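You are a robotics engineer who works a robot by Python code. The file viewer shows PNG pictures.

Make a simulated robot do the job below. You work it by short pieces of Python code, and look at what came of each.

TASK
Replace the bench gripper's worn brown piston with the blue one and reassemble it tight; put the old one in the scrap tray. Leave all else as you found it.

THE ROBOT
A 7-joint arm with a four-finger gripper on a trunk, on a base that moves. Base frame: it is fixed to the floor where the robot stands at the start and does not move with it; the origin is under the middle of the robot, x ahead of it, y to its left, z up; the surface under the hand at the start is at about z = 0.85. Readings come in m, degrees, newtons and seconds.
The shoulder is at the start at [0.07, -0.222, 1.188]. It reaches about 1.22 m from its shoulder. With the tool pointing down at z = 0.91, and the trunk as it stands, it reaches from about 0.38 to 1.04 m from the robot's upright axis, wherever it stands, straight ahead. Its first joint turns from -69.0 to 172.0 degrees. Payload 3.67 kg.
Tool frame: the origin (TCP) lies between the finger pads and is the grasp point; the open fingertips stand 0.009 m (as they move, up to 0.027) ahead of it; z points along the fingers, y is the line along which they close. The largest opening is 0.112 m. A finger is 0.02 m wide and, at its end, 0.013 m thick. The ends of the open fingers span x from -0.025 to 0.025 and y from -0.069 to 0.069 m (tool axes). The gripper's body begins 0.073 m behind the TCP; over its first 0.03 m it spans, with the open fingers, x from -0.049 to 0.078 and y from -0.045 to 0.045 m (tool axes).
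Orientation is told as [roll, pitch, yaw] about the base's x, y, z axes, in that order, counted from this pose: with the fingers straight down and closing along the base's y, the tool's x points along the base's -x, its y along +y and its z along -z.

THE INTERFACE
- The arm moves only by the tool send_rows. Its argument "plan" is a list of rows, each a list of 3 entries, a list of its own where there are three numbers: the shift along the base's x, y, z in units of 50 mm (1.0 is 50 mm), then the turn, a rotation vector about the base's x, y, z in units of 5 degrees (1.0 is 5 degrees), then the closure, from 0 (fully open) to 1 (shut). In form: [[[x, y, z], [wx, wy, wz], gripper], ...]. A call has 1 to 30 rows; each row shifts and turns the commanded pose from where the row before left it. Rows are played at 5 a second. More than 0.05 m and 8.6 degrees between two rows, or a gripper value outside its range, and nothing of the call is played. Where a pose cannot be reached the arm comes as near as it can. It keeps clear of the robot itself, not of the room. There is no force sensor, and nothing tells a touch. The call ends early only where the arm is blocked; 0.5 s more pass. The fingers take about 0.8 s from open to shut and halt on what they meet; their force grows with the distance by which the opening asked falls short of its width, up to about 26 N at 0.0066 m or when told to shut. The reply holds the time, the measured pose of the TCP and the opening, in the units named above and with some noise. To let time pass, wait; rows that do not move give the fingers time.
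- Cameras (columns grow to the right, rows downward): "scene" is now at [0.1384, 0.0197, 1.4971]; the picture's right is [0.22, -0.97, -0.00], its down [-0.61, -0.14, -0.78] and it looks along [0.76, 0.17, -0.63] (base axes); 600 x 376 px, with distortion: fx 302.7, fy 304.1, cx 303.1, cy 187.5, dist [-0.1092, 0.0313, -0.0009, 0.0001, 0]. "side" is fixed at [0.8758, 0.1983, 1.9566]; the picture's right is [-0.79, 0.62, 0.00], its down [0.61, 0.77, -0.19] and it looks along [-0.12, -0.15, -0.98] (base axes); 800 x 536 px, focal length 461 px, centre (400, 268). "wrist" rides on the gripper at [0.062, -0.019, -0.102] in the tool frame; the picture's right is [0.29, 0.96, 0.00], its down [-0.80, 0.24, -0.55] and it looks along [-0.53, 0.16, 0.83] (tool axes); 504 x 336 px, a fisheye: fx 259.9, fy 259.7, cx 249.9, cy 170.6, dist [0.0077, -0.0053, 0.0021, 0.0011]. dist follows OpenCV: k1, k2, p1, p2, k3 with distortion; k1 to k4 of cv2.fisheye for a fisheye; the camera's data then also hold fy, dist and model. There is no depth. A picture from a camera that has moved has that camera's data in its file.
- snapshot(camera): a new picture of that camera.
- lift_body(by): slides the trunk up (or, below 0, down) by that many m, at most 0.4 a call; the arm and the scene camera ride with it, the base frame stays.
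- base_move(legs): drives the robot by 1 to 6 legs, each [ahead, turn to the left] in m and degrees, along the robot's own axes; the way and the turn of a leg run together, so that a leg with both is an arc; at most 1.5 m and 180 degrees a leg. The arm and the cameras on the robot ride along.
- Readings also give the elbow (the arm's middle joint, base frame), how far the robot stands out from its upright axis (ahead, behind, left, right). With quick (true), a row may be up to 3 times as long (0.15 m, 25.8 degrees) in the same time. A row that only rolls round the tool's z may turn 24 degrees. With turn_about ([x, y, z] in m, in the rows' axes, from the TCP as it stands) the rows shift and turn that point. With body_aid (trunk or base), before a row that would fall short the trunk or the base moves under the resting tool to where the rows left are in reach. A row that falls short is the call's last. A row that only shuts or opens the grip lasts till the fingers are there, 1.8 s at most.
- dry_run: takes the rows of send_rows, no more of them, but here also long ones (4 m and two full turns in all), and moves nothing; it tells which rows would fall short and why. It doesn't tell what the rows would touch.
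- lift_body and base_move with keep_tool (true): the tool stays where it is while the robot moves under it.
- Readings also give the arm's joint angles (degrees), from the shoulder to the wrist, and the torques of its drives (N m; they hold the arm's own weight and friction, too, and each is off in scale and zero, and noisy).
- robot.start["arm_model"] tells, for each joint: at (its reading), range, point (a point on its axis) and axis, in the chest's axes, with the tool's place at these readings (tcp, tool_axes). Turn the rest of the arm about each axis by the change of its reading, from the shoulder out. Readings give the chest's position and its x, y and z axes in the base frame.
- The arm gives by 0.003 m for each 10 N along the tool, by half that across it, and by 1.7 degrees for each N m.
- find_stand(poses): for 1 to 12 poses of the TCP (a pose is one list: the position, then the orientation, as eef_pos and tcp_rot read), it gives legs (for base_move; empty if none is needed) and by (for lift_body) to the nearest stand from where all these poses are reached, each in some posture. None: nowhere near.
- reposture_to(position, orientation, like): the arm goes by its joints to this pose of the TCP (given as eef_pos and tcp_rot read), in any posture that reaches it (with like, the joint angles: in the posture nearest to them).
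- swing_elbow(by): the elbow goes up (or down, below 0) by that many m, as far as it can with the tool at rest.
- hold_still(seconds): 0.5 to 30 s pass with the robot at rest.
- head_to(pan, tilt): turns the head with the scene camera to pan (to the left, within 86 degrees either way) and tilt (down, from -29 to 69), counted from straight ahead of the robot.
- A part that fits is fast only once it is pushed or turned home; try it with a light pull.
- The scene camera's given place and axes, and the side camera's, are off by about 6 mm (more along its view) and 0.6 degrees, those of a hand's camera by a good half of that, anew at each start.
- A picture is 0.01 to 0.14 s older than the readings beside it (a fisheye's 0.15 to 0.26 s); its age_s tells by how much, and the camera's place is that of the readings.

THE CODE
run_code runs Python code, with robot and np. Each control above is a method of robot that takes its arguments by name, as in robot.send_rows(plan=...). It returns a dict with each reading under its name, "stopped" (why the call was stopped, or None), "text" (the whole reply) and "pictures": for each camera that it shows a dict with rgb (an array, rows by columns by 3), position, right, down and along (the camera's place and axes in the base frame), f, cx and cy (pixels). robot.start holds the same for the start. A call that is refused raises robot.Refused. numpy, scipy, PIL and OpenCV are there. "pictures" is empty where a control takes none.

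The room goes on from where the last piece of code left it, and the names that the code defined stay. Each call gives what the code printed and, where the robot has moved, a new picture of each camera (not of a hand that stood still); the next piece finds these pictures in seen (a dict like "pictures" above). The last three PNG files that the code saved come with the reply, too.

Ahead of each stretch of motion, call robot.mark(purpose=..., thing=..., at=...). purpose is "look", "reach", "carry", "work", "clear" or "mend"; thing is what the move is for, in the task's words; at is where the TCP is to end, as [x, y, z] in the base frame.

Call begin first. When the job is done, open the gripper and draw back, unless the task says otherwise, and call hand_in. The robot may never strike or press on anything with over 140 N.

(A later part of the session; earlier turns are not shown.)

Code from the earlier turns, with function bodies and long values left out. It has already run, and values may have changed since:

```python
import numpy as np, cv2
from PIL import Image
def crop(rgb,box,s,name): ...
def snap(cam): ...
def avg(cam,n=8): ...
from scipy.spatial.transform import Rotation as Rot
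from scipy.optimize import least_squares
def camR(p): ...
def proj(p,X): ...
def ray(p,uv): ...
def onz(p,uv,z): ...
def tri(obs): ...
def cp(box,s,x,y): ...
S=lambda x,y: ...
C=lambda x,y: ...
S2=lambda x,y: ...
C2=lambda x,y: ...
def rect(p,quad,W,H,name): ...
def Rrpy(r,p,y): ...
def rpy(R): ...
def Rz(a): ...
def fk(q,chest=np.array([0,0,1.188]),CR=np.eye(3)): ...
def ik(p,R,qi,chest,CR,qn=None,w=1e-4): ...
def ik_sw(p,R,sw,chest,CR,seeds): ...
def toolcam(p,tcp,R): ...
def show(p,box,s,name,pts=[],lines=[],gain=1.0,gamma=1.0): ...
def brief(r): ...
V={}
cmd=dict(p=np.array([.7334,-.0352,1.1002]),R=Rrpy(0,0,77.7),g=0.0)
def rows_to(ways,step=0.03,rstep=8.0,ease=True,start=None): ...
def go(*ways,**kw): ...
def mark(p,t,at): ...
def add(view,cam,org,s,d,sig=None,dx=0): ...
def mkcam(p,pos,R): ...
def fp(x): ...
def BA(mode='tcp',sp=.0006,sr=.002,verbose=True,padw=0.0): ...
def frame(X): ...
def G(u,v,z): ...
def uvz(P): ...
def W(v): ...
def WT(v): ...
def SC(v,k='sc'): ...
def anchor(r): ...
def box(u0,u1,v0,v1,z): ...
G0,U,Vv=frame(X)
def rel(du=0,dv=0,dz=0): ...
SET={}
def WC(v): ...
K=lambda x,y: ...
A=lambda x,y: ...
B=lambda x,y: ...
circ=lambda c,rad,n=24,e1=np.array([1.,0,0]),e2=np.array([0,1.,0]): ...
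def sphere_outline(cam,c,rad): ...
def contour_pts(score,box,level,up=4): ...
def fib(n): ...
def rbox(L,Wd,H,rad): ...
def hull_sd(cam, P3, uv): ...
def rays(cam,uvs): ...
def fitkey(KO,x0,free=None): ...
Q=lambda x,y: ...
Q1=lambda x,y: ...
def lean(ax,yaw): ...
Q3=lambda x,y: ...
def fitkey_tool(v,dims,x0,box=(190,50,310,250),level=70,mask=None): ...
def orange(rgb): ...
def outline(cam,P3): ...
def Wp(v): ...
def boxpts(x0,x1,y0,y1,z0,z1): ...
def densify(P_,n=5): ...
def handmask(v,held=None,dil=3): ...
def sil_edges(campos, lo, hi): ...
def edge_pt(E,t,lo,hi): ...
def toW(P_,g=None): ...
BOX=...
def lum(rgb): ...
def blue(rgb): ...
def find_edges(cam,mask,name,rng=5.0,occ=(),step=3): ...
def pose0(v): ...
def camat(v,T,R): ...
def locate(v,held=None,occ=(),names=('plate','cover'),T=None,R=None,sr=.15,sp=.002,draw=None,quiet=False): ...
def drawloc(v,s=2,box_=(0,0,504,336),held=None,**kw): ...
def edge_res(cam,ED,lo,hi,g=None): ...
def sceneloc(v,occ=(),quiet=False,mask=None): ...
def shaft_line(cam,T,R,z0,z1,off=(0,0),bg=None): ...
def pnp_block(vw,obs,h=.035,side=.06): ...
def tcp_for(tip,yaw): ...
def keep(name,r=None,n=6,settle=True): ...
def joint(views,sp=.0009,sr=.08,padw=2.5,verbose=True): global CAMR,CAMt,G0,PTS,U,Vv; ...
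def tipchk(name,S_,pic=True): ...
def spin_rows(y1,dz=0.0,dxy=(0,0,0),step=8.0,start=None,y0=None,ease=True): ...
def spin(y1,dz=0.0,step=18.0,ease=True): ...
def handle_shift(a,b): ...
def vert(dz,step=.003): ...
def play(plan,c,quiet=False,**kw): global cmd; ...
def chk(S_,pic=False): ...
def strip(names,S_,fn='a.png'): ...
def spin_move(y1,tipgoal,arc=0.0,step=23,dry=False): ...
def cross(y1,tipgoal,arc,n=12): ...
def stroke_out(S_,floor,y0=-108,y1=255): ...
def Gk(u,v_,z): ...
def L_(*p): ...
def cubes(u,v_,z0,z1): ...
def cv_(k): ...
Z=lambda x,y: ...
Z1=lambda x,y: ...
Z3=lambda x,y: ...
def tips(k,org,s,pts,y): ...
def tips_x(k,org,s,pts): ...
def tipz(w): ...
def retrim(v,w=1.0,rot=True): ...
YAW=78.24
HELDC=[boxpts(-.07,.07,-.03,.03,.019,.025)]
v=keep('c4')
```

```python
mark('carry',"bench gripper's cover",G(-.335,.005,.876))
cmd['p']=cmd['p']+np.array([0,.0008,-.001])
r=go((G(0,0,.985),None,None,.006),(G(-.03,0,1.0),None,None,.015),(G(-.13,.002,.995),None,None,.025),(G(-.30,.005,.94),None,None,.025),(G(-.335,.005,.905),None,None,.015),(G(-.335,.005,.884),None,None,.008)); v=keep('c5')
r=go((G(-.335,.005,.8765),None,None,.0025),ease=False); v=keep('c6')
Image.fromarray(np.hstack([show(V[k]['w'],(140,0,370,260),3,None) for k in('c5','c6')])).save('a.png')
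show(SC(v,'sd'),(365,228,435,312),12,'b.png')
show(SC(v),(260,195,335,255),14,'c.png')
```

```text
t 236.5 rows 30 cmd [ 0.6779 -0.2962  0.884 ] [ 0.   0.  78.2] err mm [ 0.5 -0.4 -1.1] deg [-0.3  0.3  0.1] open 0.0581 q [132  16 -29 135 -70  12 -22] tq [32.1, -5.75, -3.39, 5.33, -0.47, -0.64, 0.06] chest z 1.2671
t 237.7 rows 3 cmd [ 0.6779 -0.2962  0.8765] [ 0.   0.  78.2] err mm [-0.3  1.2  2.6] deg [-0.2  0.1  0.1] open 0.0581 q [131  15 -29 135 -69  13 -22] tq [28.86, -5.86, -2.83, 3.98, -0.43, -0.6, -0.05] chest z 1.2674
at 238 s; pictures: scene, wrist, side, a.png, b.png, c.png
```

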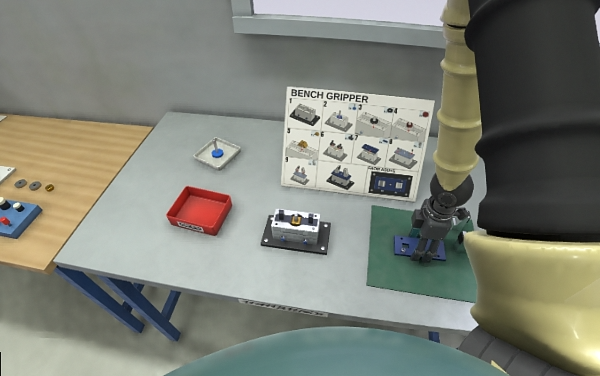

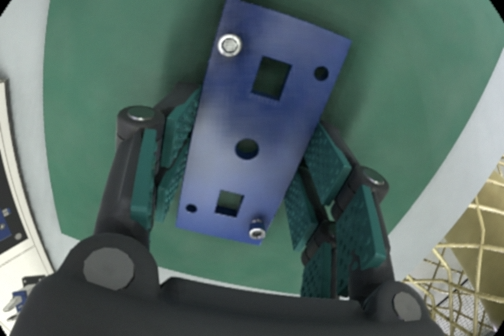

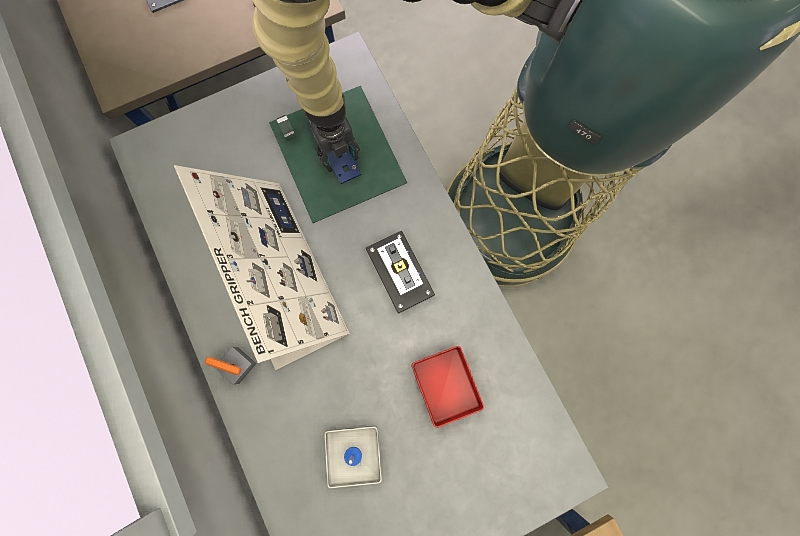

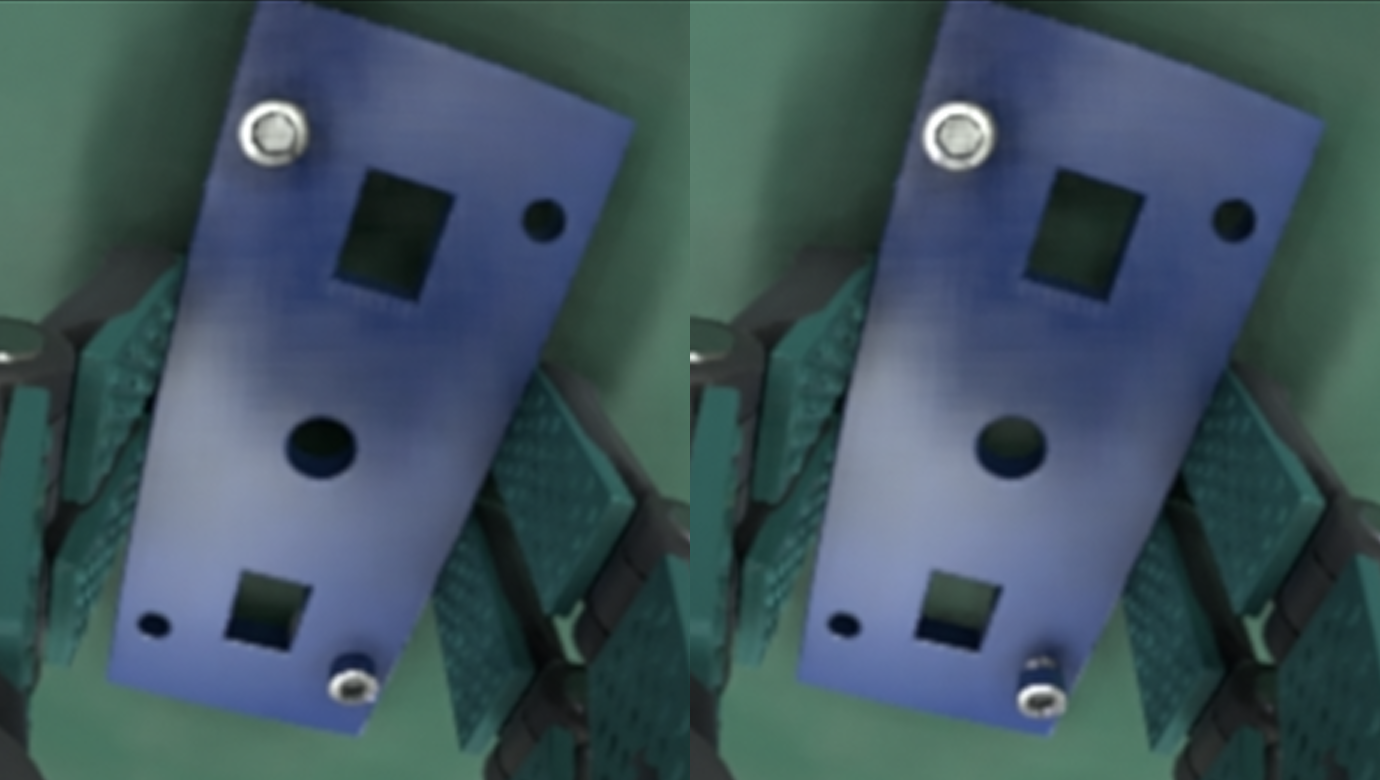

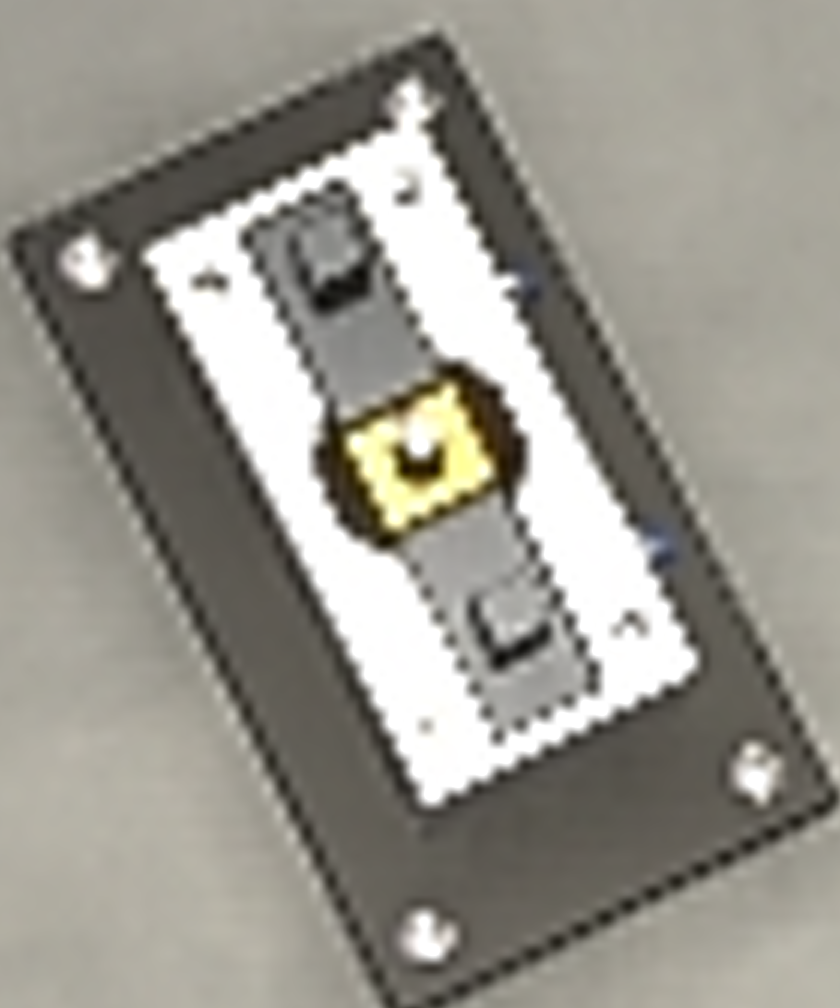

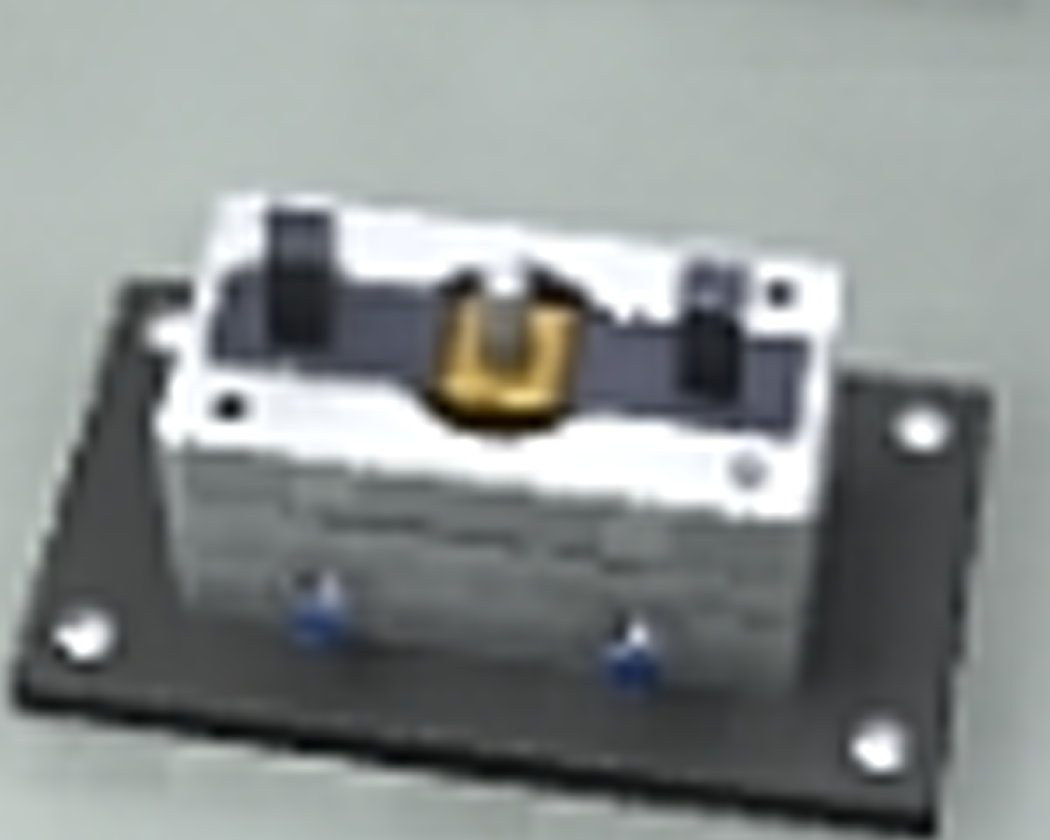

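```python
SET['cover']=dict(cmd)
mark('clear',"bench gripper's cover",G(-.335,.005,.93))
r=go((None,None,0.32)); keep('c7')
r=go((G(-.335,.005,.925),None,None,.02),ease=False); keep('c8')
mark('reach',"bench gripper's right jaw",G(-.0535,0,.957))
r=go((G(-.29,.005,.97),None,0.4,.03),(G(-.10,0,1.005),None,0.68,.035),(G(-.0535,0,.985),None,None,.015)); v=keep('j0')
BOX_COVER=BOX.pop('cover')
locate(v,names=('plate',)); print('T-cmd',(uvz(v['T'])-uvz(cmd['p']))*1e3)
Image.fromarray(np.hstack([show(V[k]['w'],(140,0,370,260),3,None) for k in('c7','c8')])).save('b.png')
Image.fromarray(drawloc(v,5,(150,0,360,270),lines=[box(-.0575,.0575,-.0288,.0288,.923)])).save('a.png')
```

```text
t 238.8 rows 1 cmd [ 0.6779 -0.2962  0.8765] [ 0.   0.  78.2] err mm [0.9 1.  0.3] deg [-0.2  0.1 -0. ] open 0.0756 q [131  15 -29 135 -69  14 -22] tq [32.41, -8.17, -4.18, 3.85, -0.24, -0.51, 0.03] chest z 1.267
t 240.4 rows 3 cmd [ 0.6779 -0.2962  0.925 ] [ 0.   0.  78.2] err mm [ 0.1  0.2 -0.7] deg [-0.2  0.1  0.1] open 0.0756 q [144  24 -28 137 -78  -1 -18] tq [27.71, -11.08, 0.26, 3.54, 0.14, -0.61, -0.04] chest z 1.2671
t 244.3 rows 15 cmd [ 0.7304 -0.0195  0.985 ] [ 0.   0.  78.2] err mm [ 1.9 -0.9 -0.9] deg [-0.2  0.1 -0. ] open 0.0351 q [143  15   9 131 -56 -21  -8] tq [33.52, -0.87, 4.81, -0.56, -0.4, -0.55, 0.13] chest z 1.2672
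located uvz [-53.73   1.04 985.09] rpy [ 0.12  0.09 78.19] d(read) [-0.  -0.1 -0.3] sd [0.37 0.36 0.47] n {'plate': 38} med 0.07
T-cmd [-0.2288  1.0433  0.0888]
at 245 s; pictures: scene, wrist, side, b.png, a.png
```

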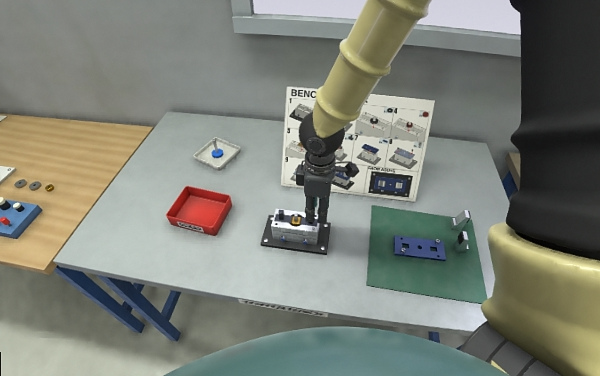

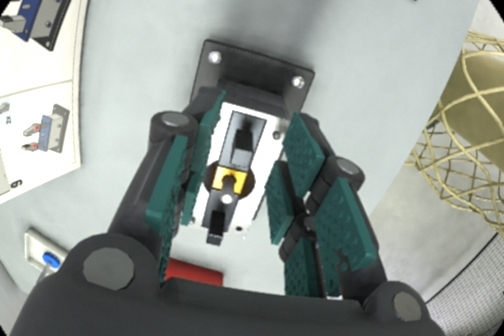

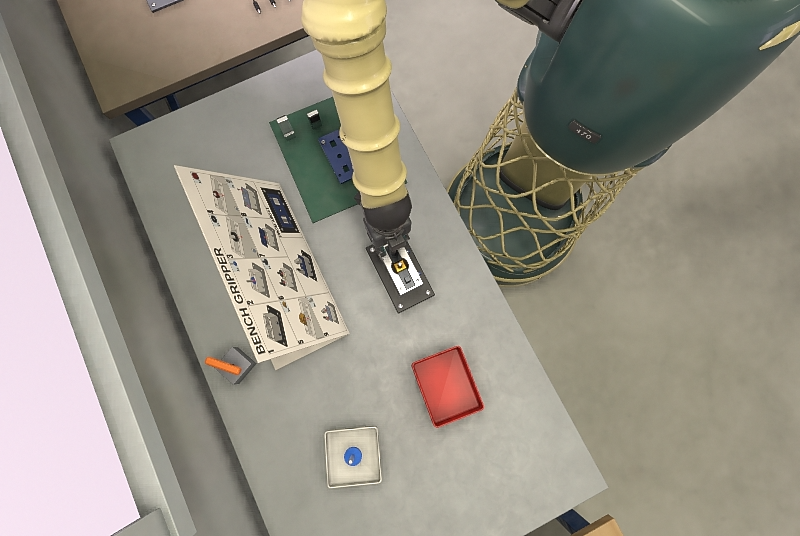

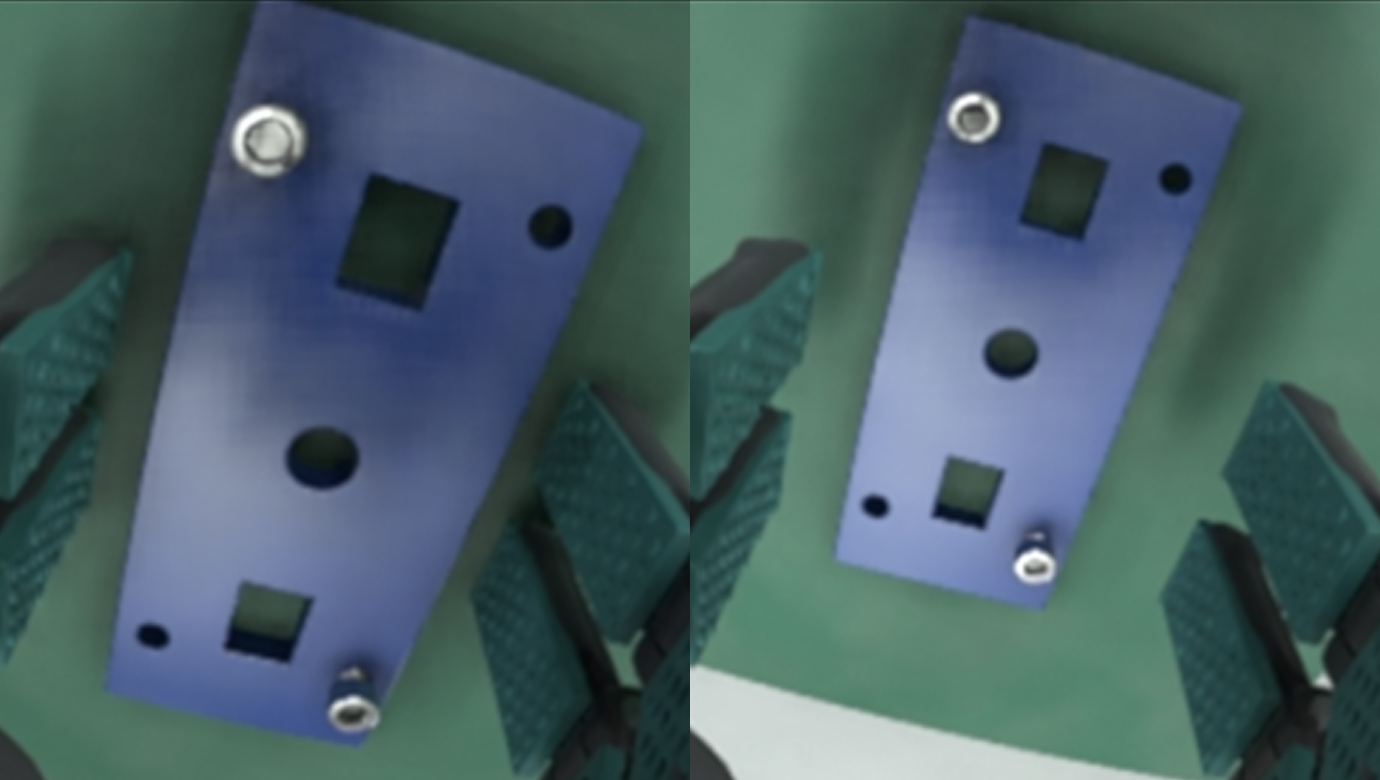

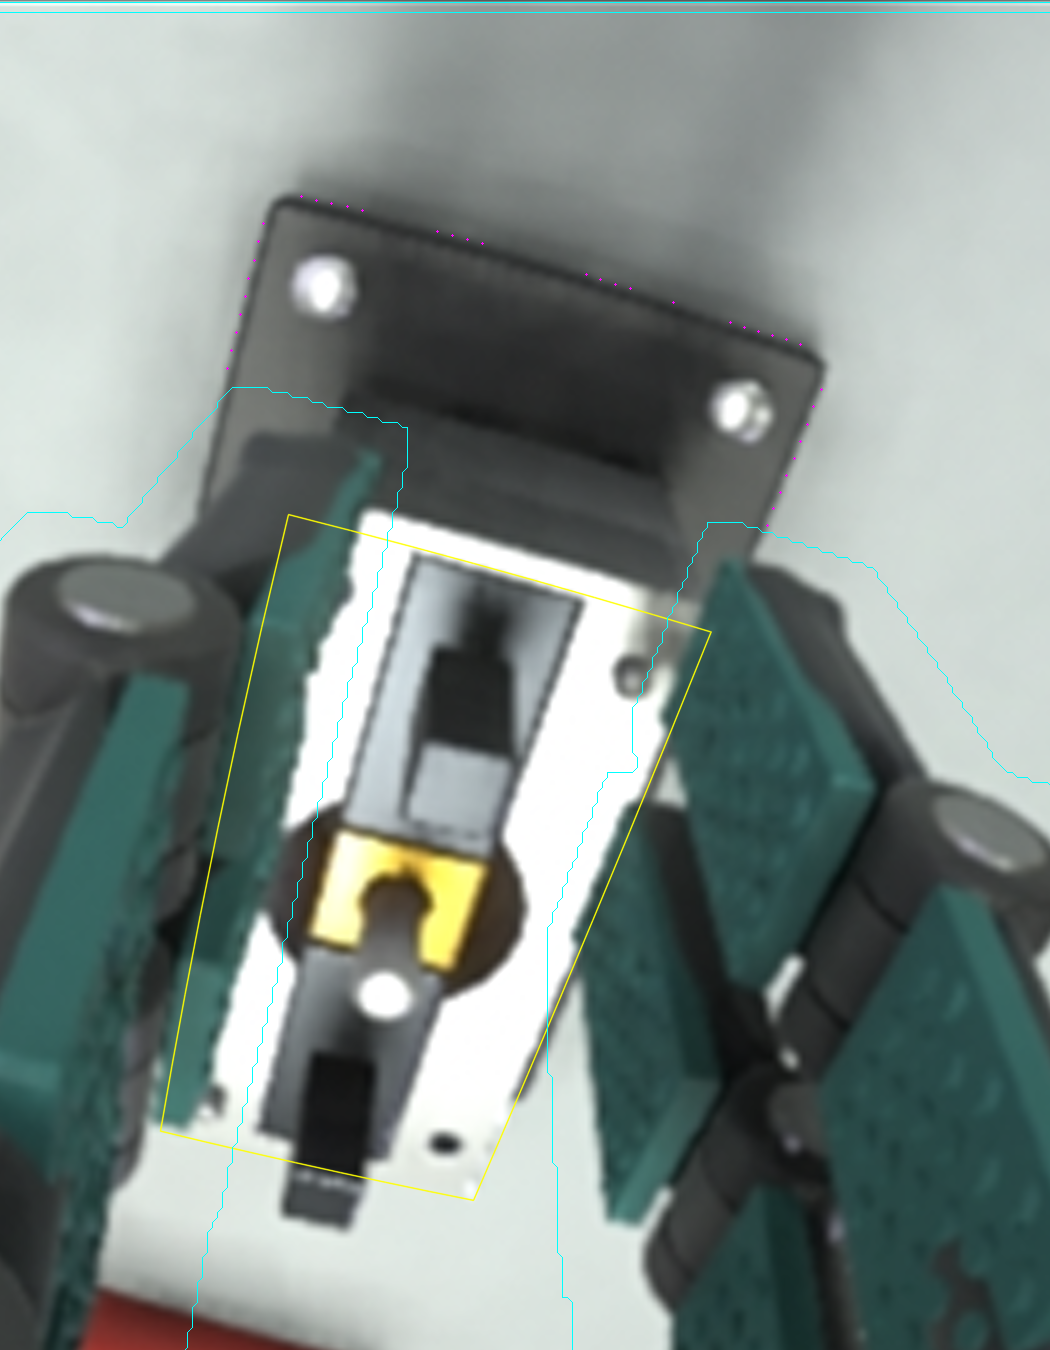

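```python
c_=camat(v,v['T'],v['R']); Z=lambda x,y:cp((150,0),5,x,y)
def U3(c,uv,z): return np.round(uvz(onz(c,uv,z))*1e3,1)[:2].tolist()
print('rod',U3(c_,Z(384,995),.941),'post',[U3(c_,Z(*a),.9465) for a in[(423,742),(514,758),(497,838),(406,818)]])
for z in(.921,.922,.923): print(z,'body',[U3(c_,Z(*a),z) for a in[(366,508),(640,587),(478,1200)]],'screwhole',U3(c_,Z(444,1143),z),'jaw',[U3(c_,Z(*a),z) for a in[(418,557),(584,601),(345,826),(492,862),(258,1131),(387,1160)]],'wedge',[U3(c_,Z(*a),z) for a in[(337,831),(487,866),(452,970),(308,936)]],'bore',U3(c_,Z(527,905),z))
retrim(v,.7)
r=go((G(-.0535,0,.957),YAW,0.78,.01)); v=keep('j1'); locate(v,names=('plate',)); print('T-cmd',(uvz(v['T'])-uvz(cmd['p']))*1e3)
Image.fromarray(drawloc(v,5,(150,20,360,280),lines=[box(-.044,-.033,-.0055,.0055,.9465)],pts=[G(0,0,.941)])).save('a.png')
```

```text
rod [0.4, 0.2] post [[-42.7, 5.6], [-43.7, -5.3], [-32.4, -6.6], [-32.0, 4.9]]
0.921 body [[-60.3, 19.4], [-60.0, -18.0], [59.3, -30.1]] screwhole [46.5, -20.2] jaw [[-55.6, 11.2], [-55.9, -11.5], [-12.6, 10.8], [-12.7, -11.6], [53.7, 11.9], [53.8, -11.7]] wedge [[-11.4, 11.7], [-11.8, -11.1], [8.6, -11.3], [8.7, 11.9]] bore [-6.7, -18.9]
0.922 body [[-60.7, 19.4], [-60.4, -17.8], [58.2, -29.8]] screwhole [45.5, -20.0] jaw [[-56.0, 11.2], [-56.3, -11.4], [-13.2, 10.8], [-13.3, -11.4], [52.7, 11.9], [52.7, -11.5]] wedge [[-12.0, 11.7], [-12.4, -10.9], [7.8, -11.1], [7.9, 11.9]] bore [-7.4, -18.7]
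0.923 body [[-61.0, 19.4], [-60.7, -17.5], [57.2, -29.5]] screwhole [44.5, -19.8] jaw [[-56.3, 11.2], [-56.6, -11.2], [-13.8, 10.9], [-14.0, -11.2], [51.6, 12.0], [51.7, -11.3]] wedge [[-12.7, 11.8], [-13.1, -10.7], [7.1, -11.0], [7.2, 11.9]] bore [-8.1, -18.4]
trim [ 0.68 -0.31  0.06] [-0.03  0.06 -0.02]
t 246.2 rows 5 cmd [ 0.7304 -0.0195  0.957 ] [ 0.   0.  78.2] err mm [-0.4  0.  -0.4] deg [-0.   0.3 -0.1] open 0.0244 q [140  12   8 131 -58 -17  -6] tq [34.18, -1.31, 4.2, -0.54, -0.24, -0.48, -0.26] chest z 1.2676
located uvz [-53.73  -1.56 956.83] rpy [ 0.17  0.05 78.15] d(read) [-0.6 -0.5 -0.1] sd [0.3  0.29 0.37] n {'plate': 43} med 0.06
T-cmd [-0.226  -1.5569 -0.1662]
at 247 s; pictures: scene, wrist, side, a.png
```

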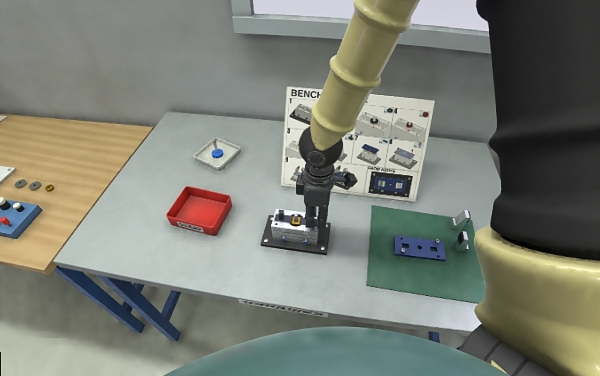

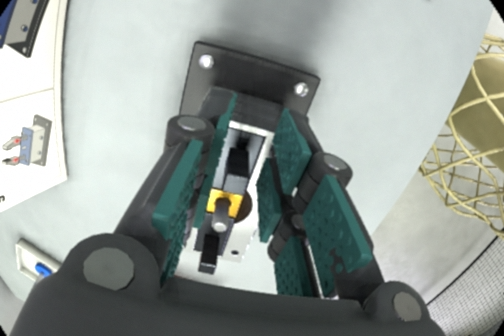

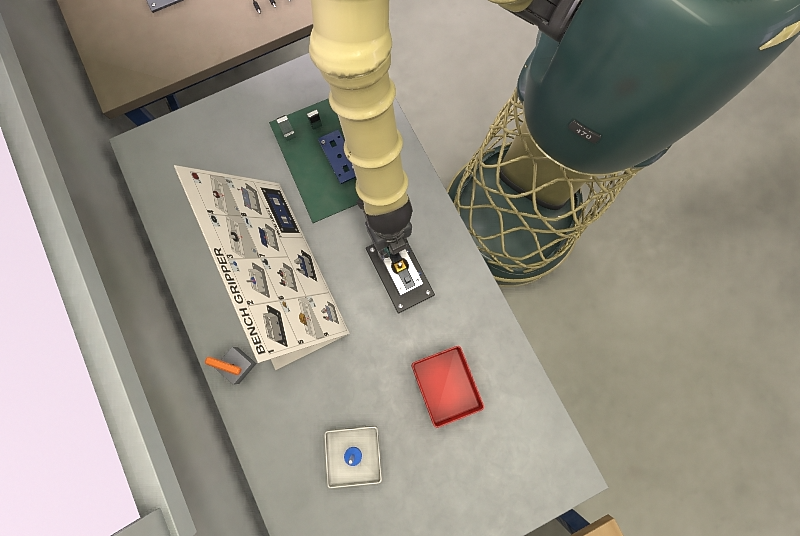

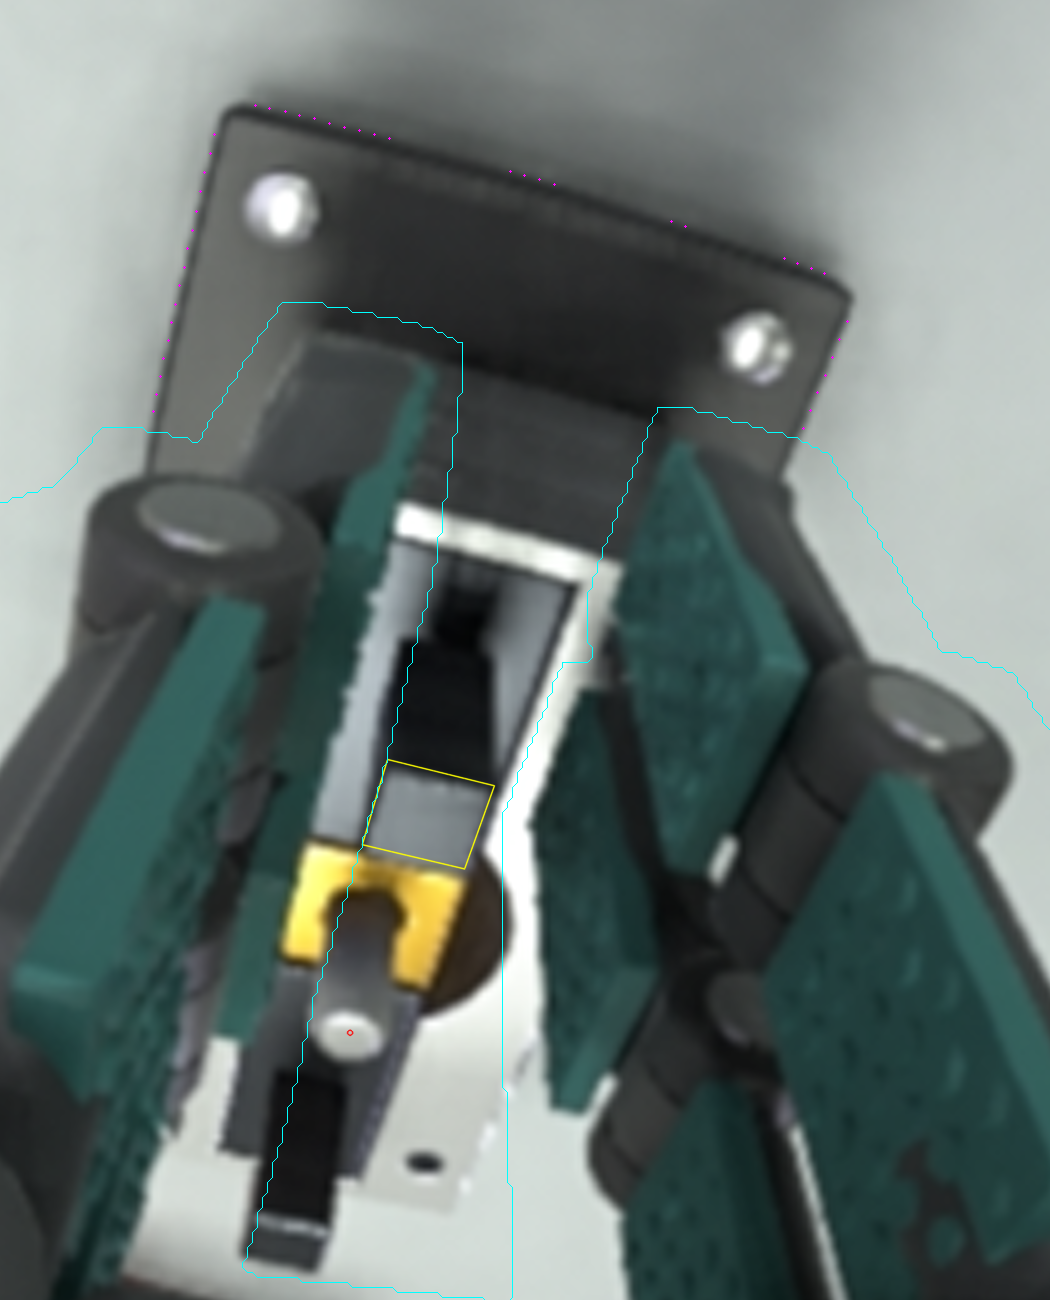

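```python
r=go((rel(dv=.0014),None,0.86),(None,None,1.0)); v=keep('j2'); locate(v,names=('plate',)); print('T-cmd',(uvz(v['T'])-uvz(cmd['p']))*1e3)
mark('work',"bench gripper's right jaw",G(-.0535,0,.99))
r=go((rel(dz=.008),None,None,.002),ease=False); v=keep('j3'); locate(v,names=('plate',)); print('T-cmd',(uvz(v['T'])-uvz(cmd['p']))*1e3)
Image.fromarray(np.hstack([show(V[k]['w'],(170,30,340,280),4,None) for k in('j2','j3')])).save('a.png')
Image.fromarray(np.hstack([show(V[k]['sc'],(260,185,345,260),8,None) for k in('j2','j3')])).save('b.png')
```

```text
t 247.3 rows 2 cmd [ 0.7318 -0.0198  0.957 ] [ 0.   0.  78.2] err mm [-1.1  0.4 -0.2] deg [-0.1  0.2 -0.1] open 0.0123 q [140  12   8 131 -58 -17  -6] tq [34.99, -1.36, 3.19, 1.25, -0.23, -0.71, 0.0] chest z 1.2676
located uvz [-53.92  -0.73 956.71] rpy [ 0.13  0.04 78.17] d(read) [-0.5 -0.7 -0.4] sd [0.3  0.29 0.35] n {'plate': 50} med 0.08
T-cmd [-0.4171 -2.1318 -0.2881]
t 249.0 rows 4 cmd [ 0.7318 -0.0198  0.965 ] [ 0.   0.  78.2] err mm [-0.7  1.5 -0.3] deg [-0.1  0.3 -0.1] open 0.0123 q [140  13   8 131 -57 -18  -7] tq [36.61, 0.66, 4.92, -1.73, -0.21, -0.61, -0.14] chest z 1.2678
located uvz [-53.24   0.24 965.06] rpy [ 0.26  0.05 78.17] d(read) [-0.1 -0.4 -0.2] sd [0.32 0.3  0.38] n {'plate': 52} med 0.09
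T-cmd [ 0.2642 -1.1638  0.0647]
at 250 s; pictures: scene, wrist, side, a.png, b.png
```

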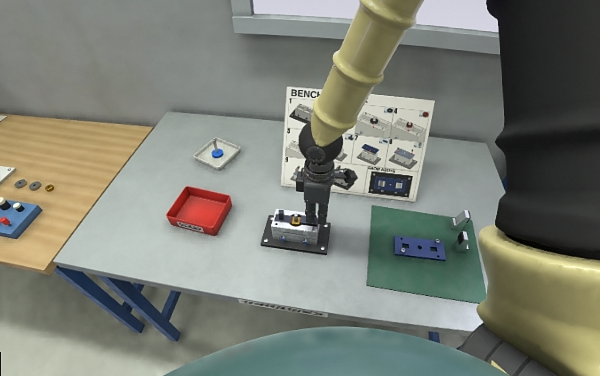

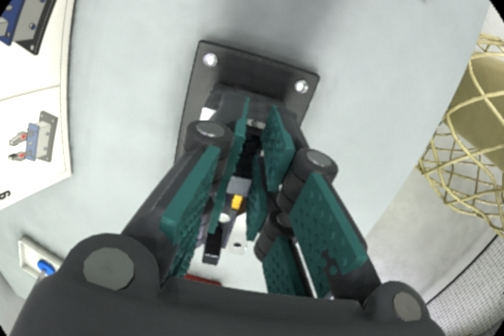

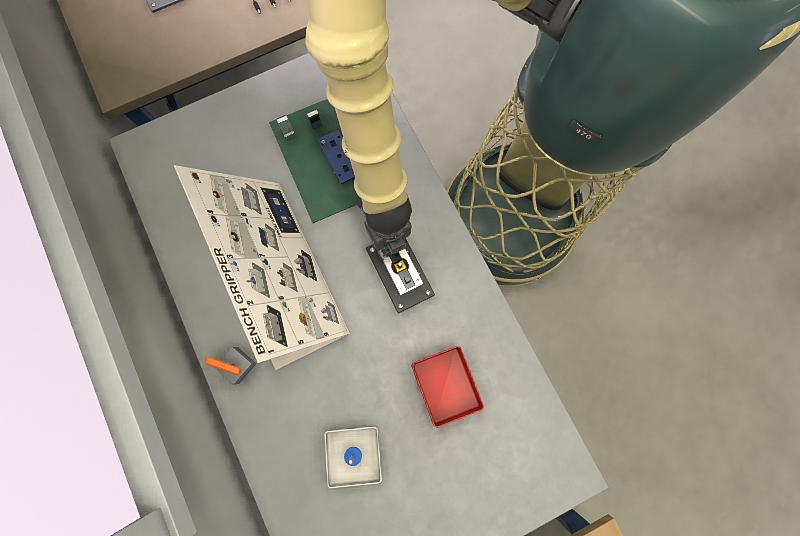

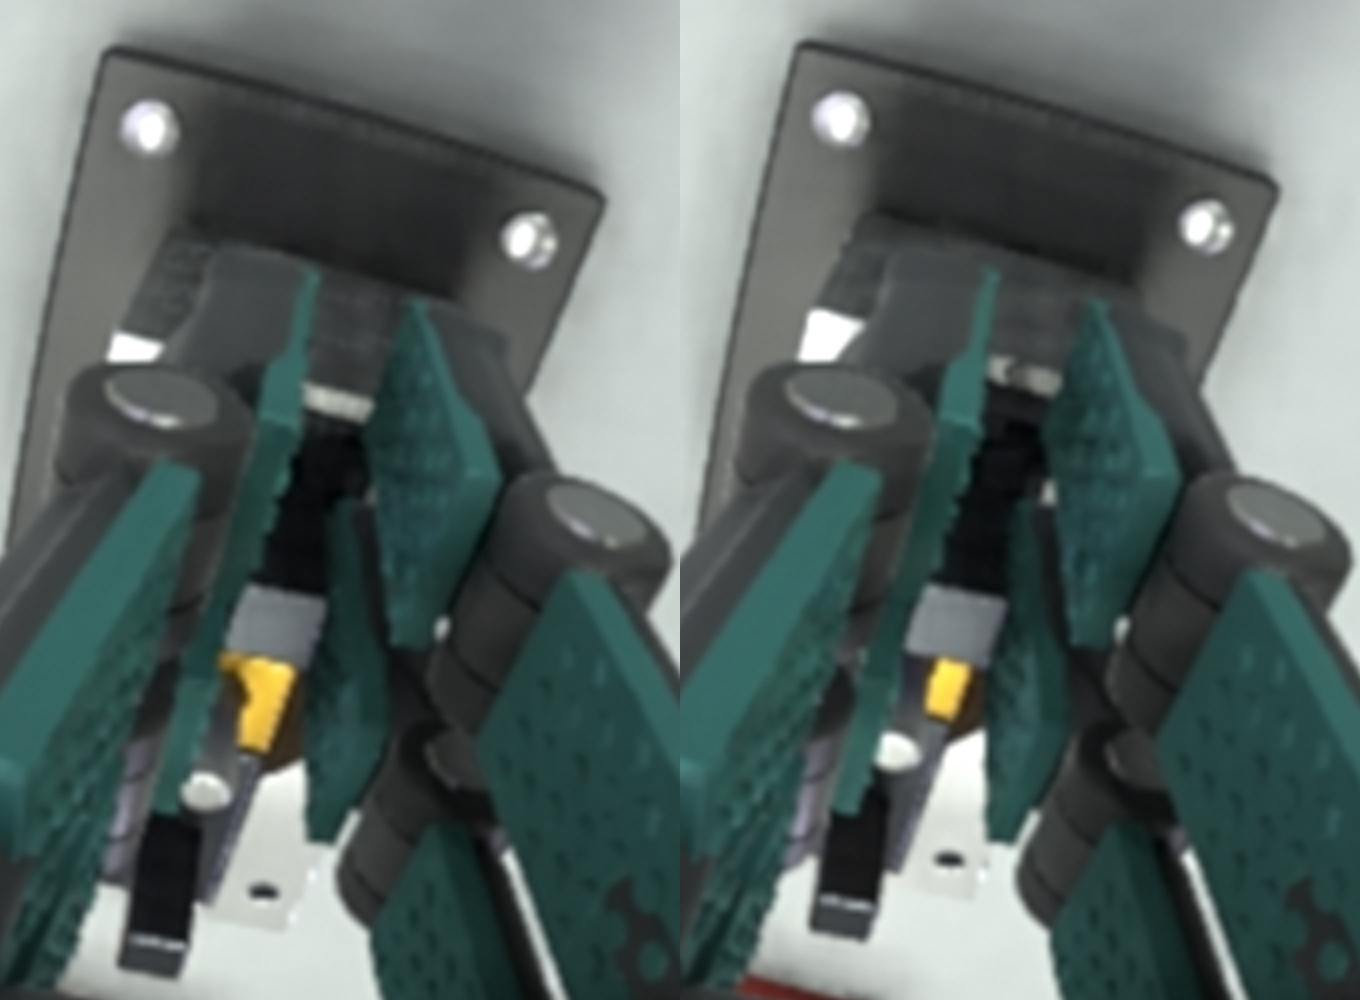

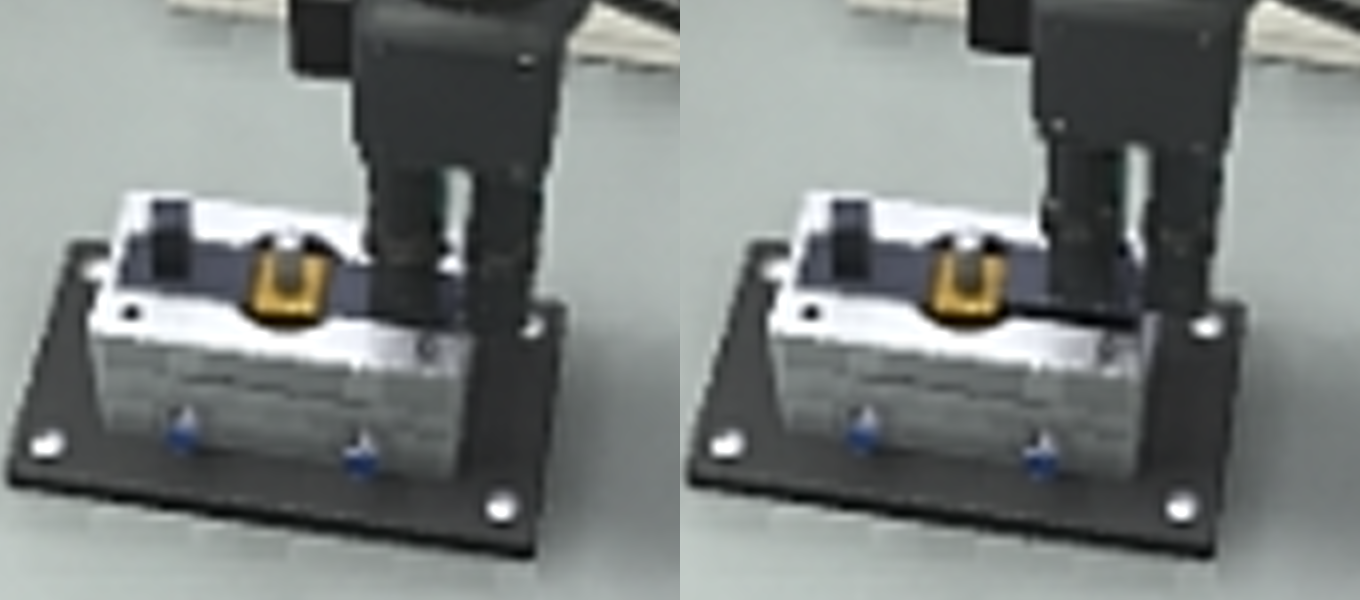

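```python
mark('carry',"bench gripper's right jaw",G(-.39,.10,.90))
r=go((rel(dz=.022),None,None,.007),(G(-.085,.005,1.005),None,None,.015)); v=keep('j4'); locate(v,names=('plate',)); print('T-cmd',(uvz(v['T'])-uvz(cmd['p']))*1e3)
cs_=sceneloc(v,occ=[boxpts(-.13,-.03,-.02,.09,.86,.93)])
dT=v['T']-V['j2']['T']
def shifted(L,d): return [p+d for p in L]
show(cs_,(265,180,350,255),14,'a.png',lines=[shifted(box(-.056,-.012,-.0113,.0113,.9205),dT)])
show(camat(v,v['T'],v['R']),(170,30,340,280),4,'b.png',gamma=.7)
show(SC(v,'sd'),(365,228,435,312),12,'c.png')
```

```text
t 251.8 rows 9 cmd [ 0.7289 -0.0514  1.005 ] [ 0.   0.  78.2] err mm [1.  0.4 0.9] deg [-0.1  0.3 -0.1] open 0.0123 q [146  19   7 133 -56 -24 -11] tq [32.39, -4.93, 5.77, -1.1, -0.42, -0.51, 0.06] chest z 1.2672
located uvz [ -85.04    4.19 1005.3 ] rpy [ 0.23  0.12 78.16] d(read) [-0.1 -0.5 -0.8] sd [0.45 0.46 1.15] n {'plate': 41} med 0.06
T-cmd [-0.0395 -0.8133  0.2956]
scene shift [ 1.43  0.47 10.3 ] {'plate': 67}
at 252 s; pictures: scene, wrist, side, a.png, b.png, c.png
```

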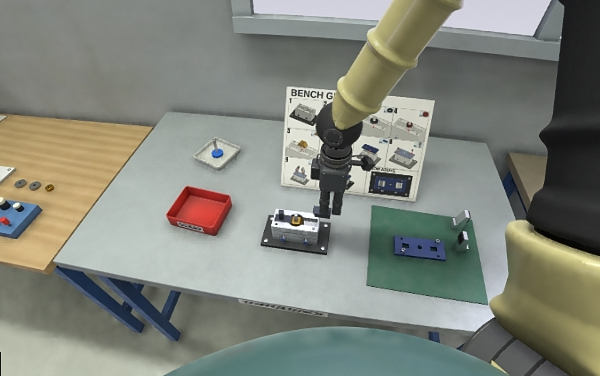

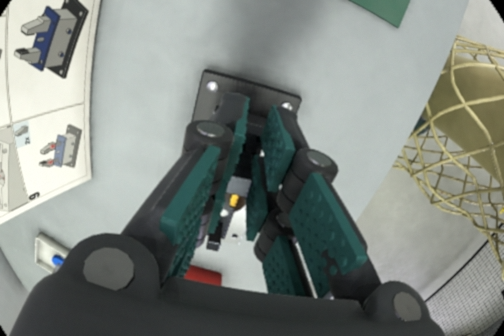

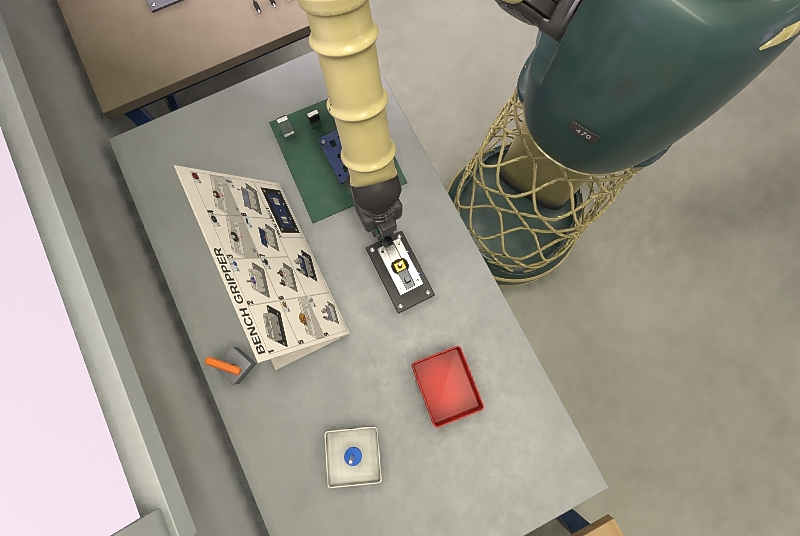

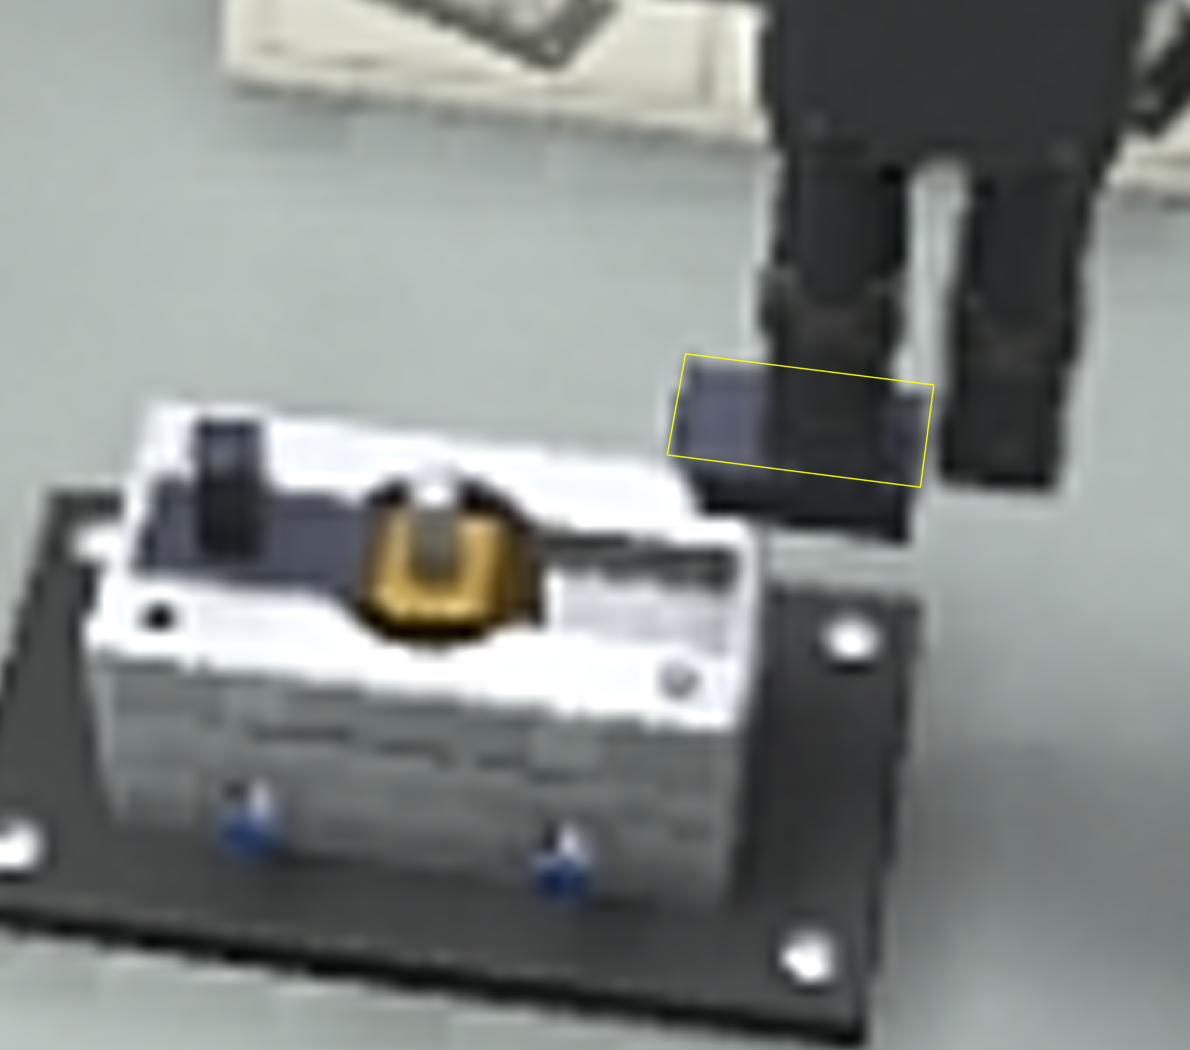

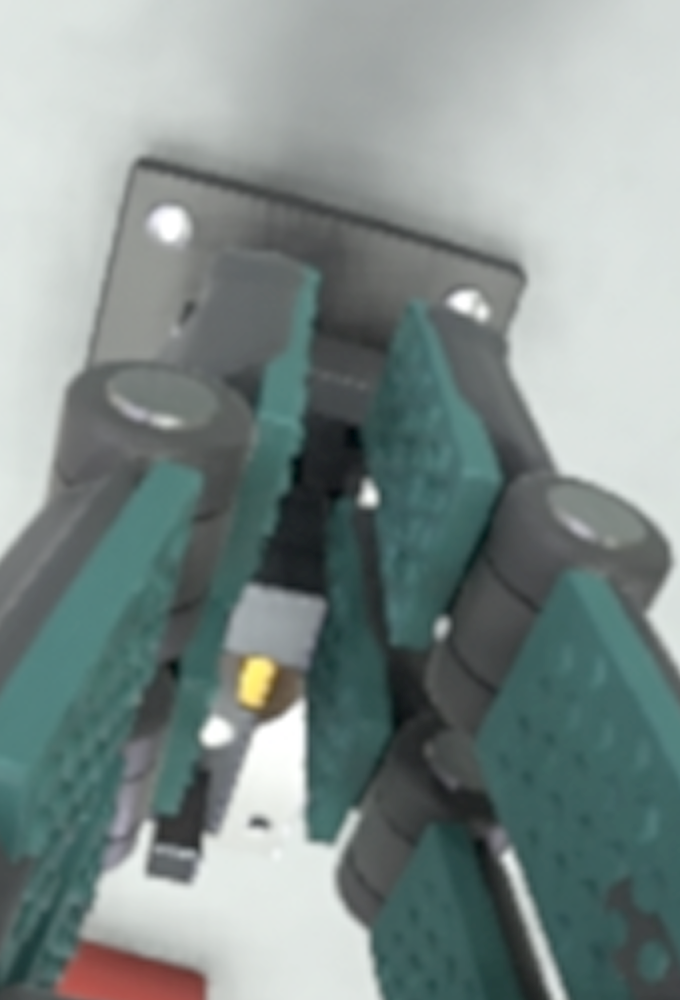

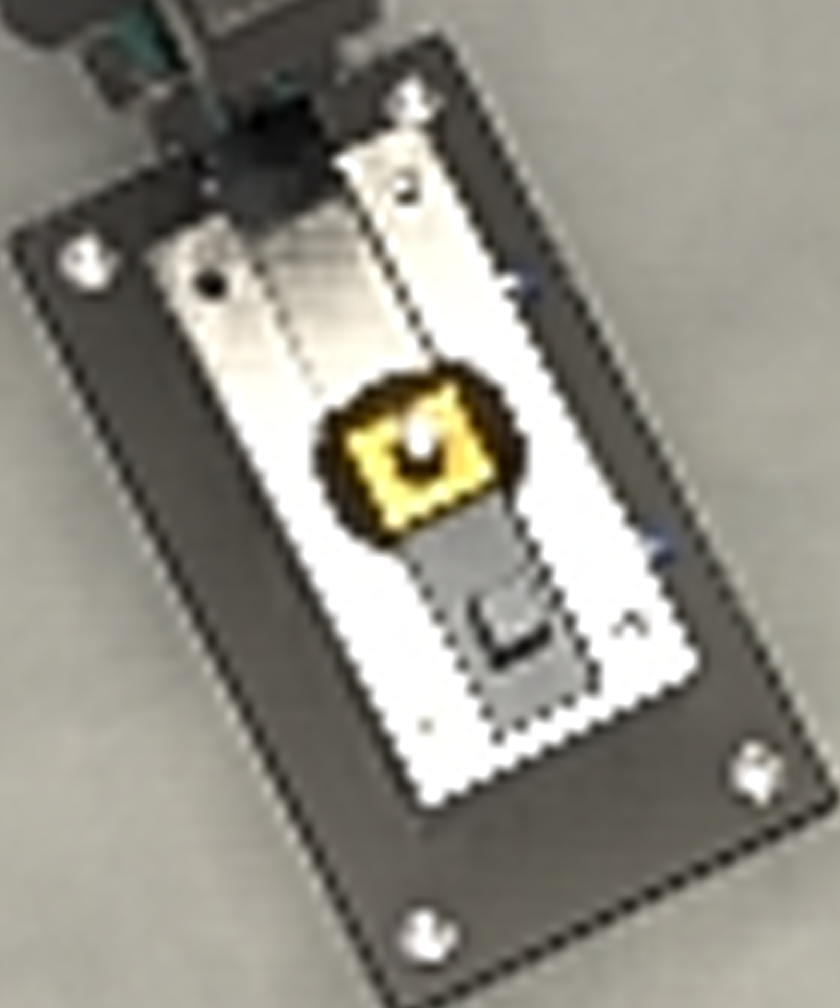

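```python
def onv(c,uv,vv_):
    d=ray(c,uv); t=(vv_-(c['position']-G0)@Vv)/(d@Vv); return c['position']+d*t
Z=lambda x,y:cp((265,180),14,x,y)
vf=uvz(v['T'])[1]-.0113
for a in[(908,543),(703,513),(921,492),(672,460)]: print(np.round((uvz(onv(cs_,Z(*a),vf))-uvz(v['T'])+uvz(V['j2']['T']))*1e3,1))
# cover lying on the mat: pose relative to the hand from its corners
def cover_pose(k,obs,T=None,R=None):
    vv=V[k]; T0,R0_=pose0(vv); c=camat(vv,T0 if T is None else T,R0_ if R is None else R)
    def f(x):
        return np.concatenate([proj(c,x[:3]+Rz(x[3])@np.r_[p,0])[0]-uv for p,uv in obs])
    s=least_squares(f,np.r_[G(-.335,.005,.857),78.2],x_scale=[1e-3]*3+[1]); print(k,'cover top',np.round(uvz(s.x[:3])*1e3,2),round(s.x[3],2),'hand',np.round(uvz(T0)*1e3,2),'res',np.round(s.fun,1)); return s.x,c
Y=lambda x,y:cp((140,0),3,x,y)
hl,hw=.0679,.0288   # local x along u, local y along -v
x7,c7=cover_pose('c7',[((-hl,hw),Y(645,126)),((hl,-hw),Y(103,689)),((hl,hw),Y(363,746)),((0,0),Y(322,458)),((-.0477,.0209),Y(549,227)),((.0477,-.0209),Y(152,636))])
x8,c8=cover_pose('c8',[((-hl,hw),Y(1244-690,105)),((-hl,-hw),Y(968-690,14)),((hl,-hw),Y(834-690,559)),((hl,hw),Y(1045-690,609)),((0,0),Y(1010-690,354)),((-.0477,.0209),Y(1175-690,179)),((.0477,-.0209),Y(875-690,506))])
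# slot wall: top edge and bottom edge of the far wall of the left slot
p_top=onz(c7,Y(258,657),x7[2]); d=ray(c7,Y(262,634)); t=((p_top-c7['position'])@U)/(d@U); print('thickness',x7[2]-(c7['position']+d*t)[2])
```

```text
[-54.9 -12.  905.1]
[-18.7 -12.  906.2]
[-56.2 -12.  920.1]
[-12.9 -12.  920.2]
c7 cover top [-334.12    4.51  860.17] 78.17 hand [-333.88    4.74  876.8 ] res [-0.2 -0.3  0.5  0.8 -1.   0.3  0.2 -0.2  0.1  0.1  0.4 -0.6]
c8 cover top [-334.53    4.86  859.8 ] 78.33 hand [-334.82    4.51  924.81] res [-0.3 -0.3  0.1  0.  -0.1  0.4 -0.7  0.3  0.4 -0.1 -0.1  0.1  0.5 -0.3]
thickness 0.007052836881298874
at 252 s; pictures: none, as the robot has not moved
```

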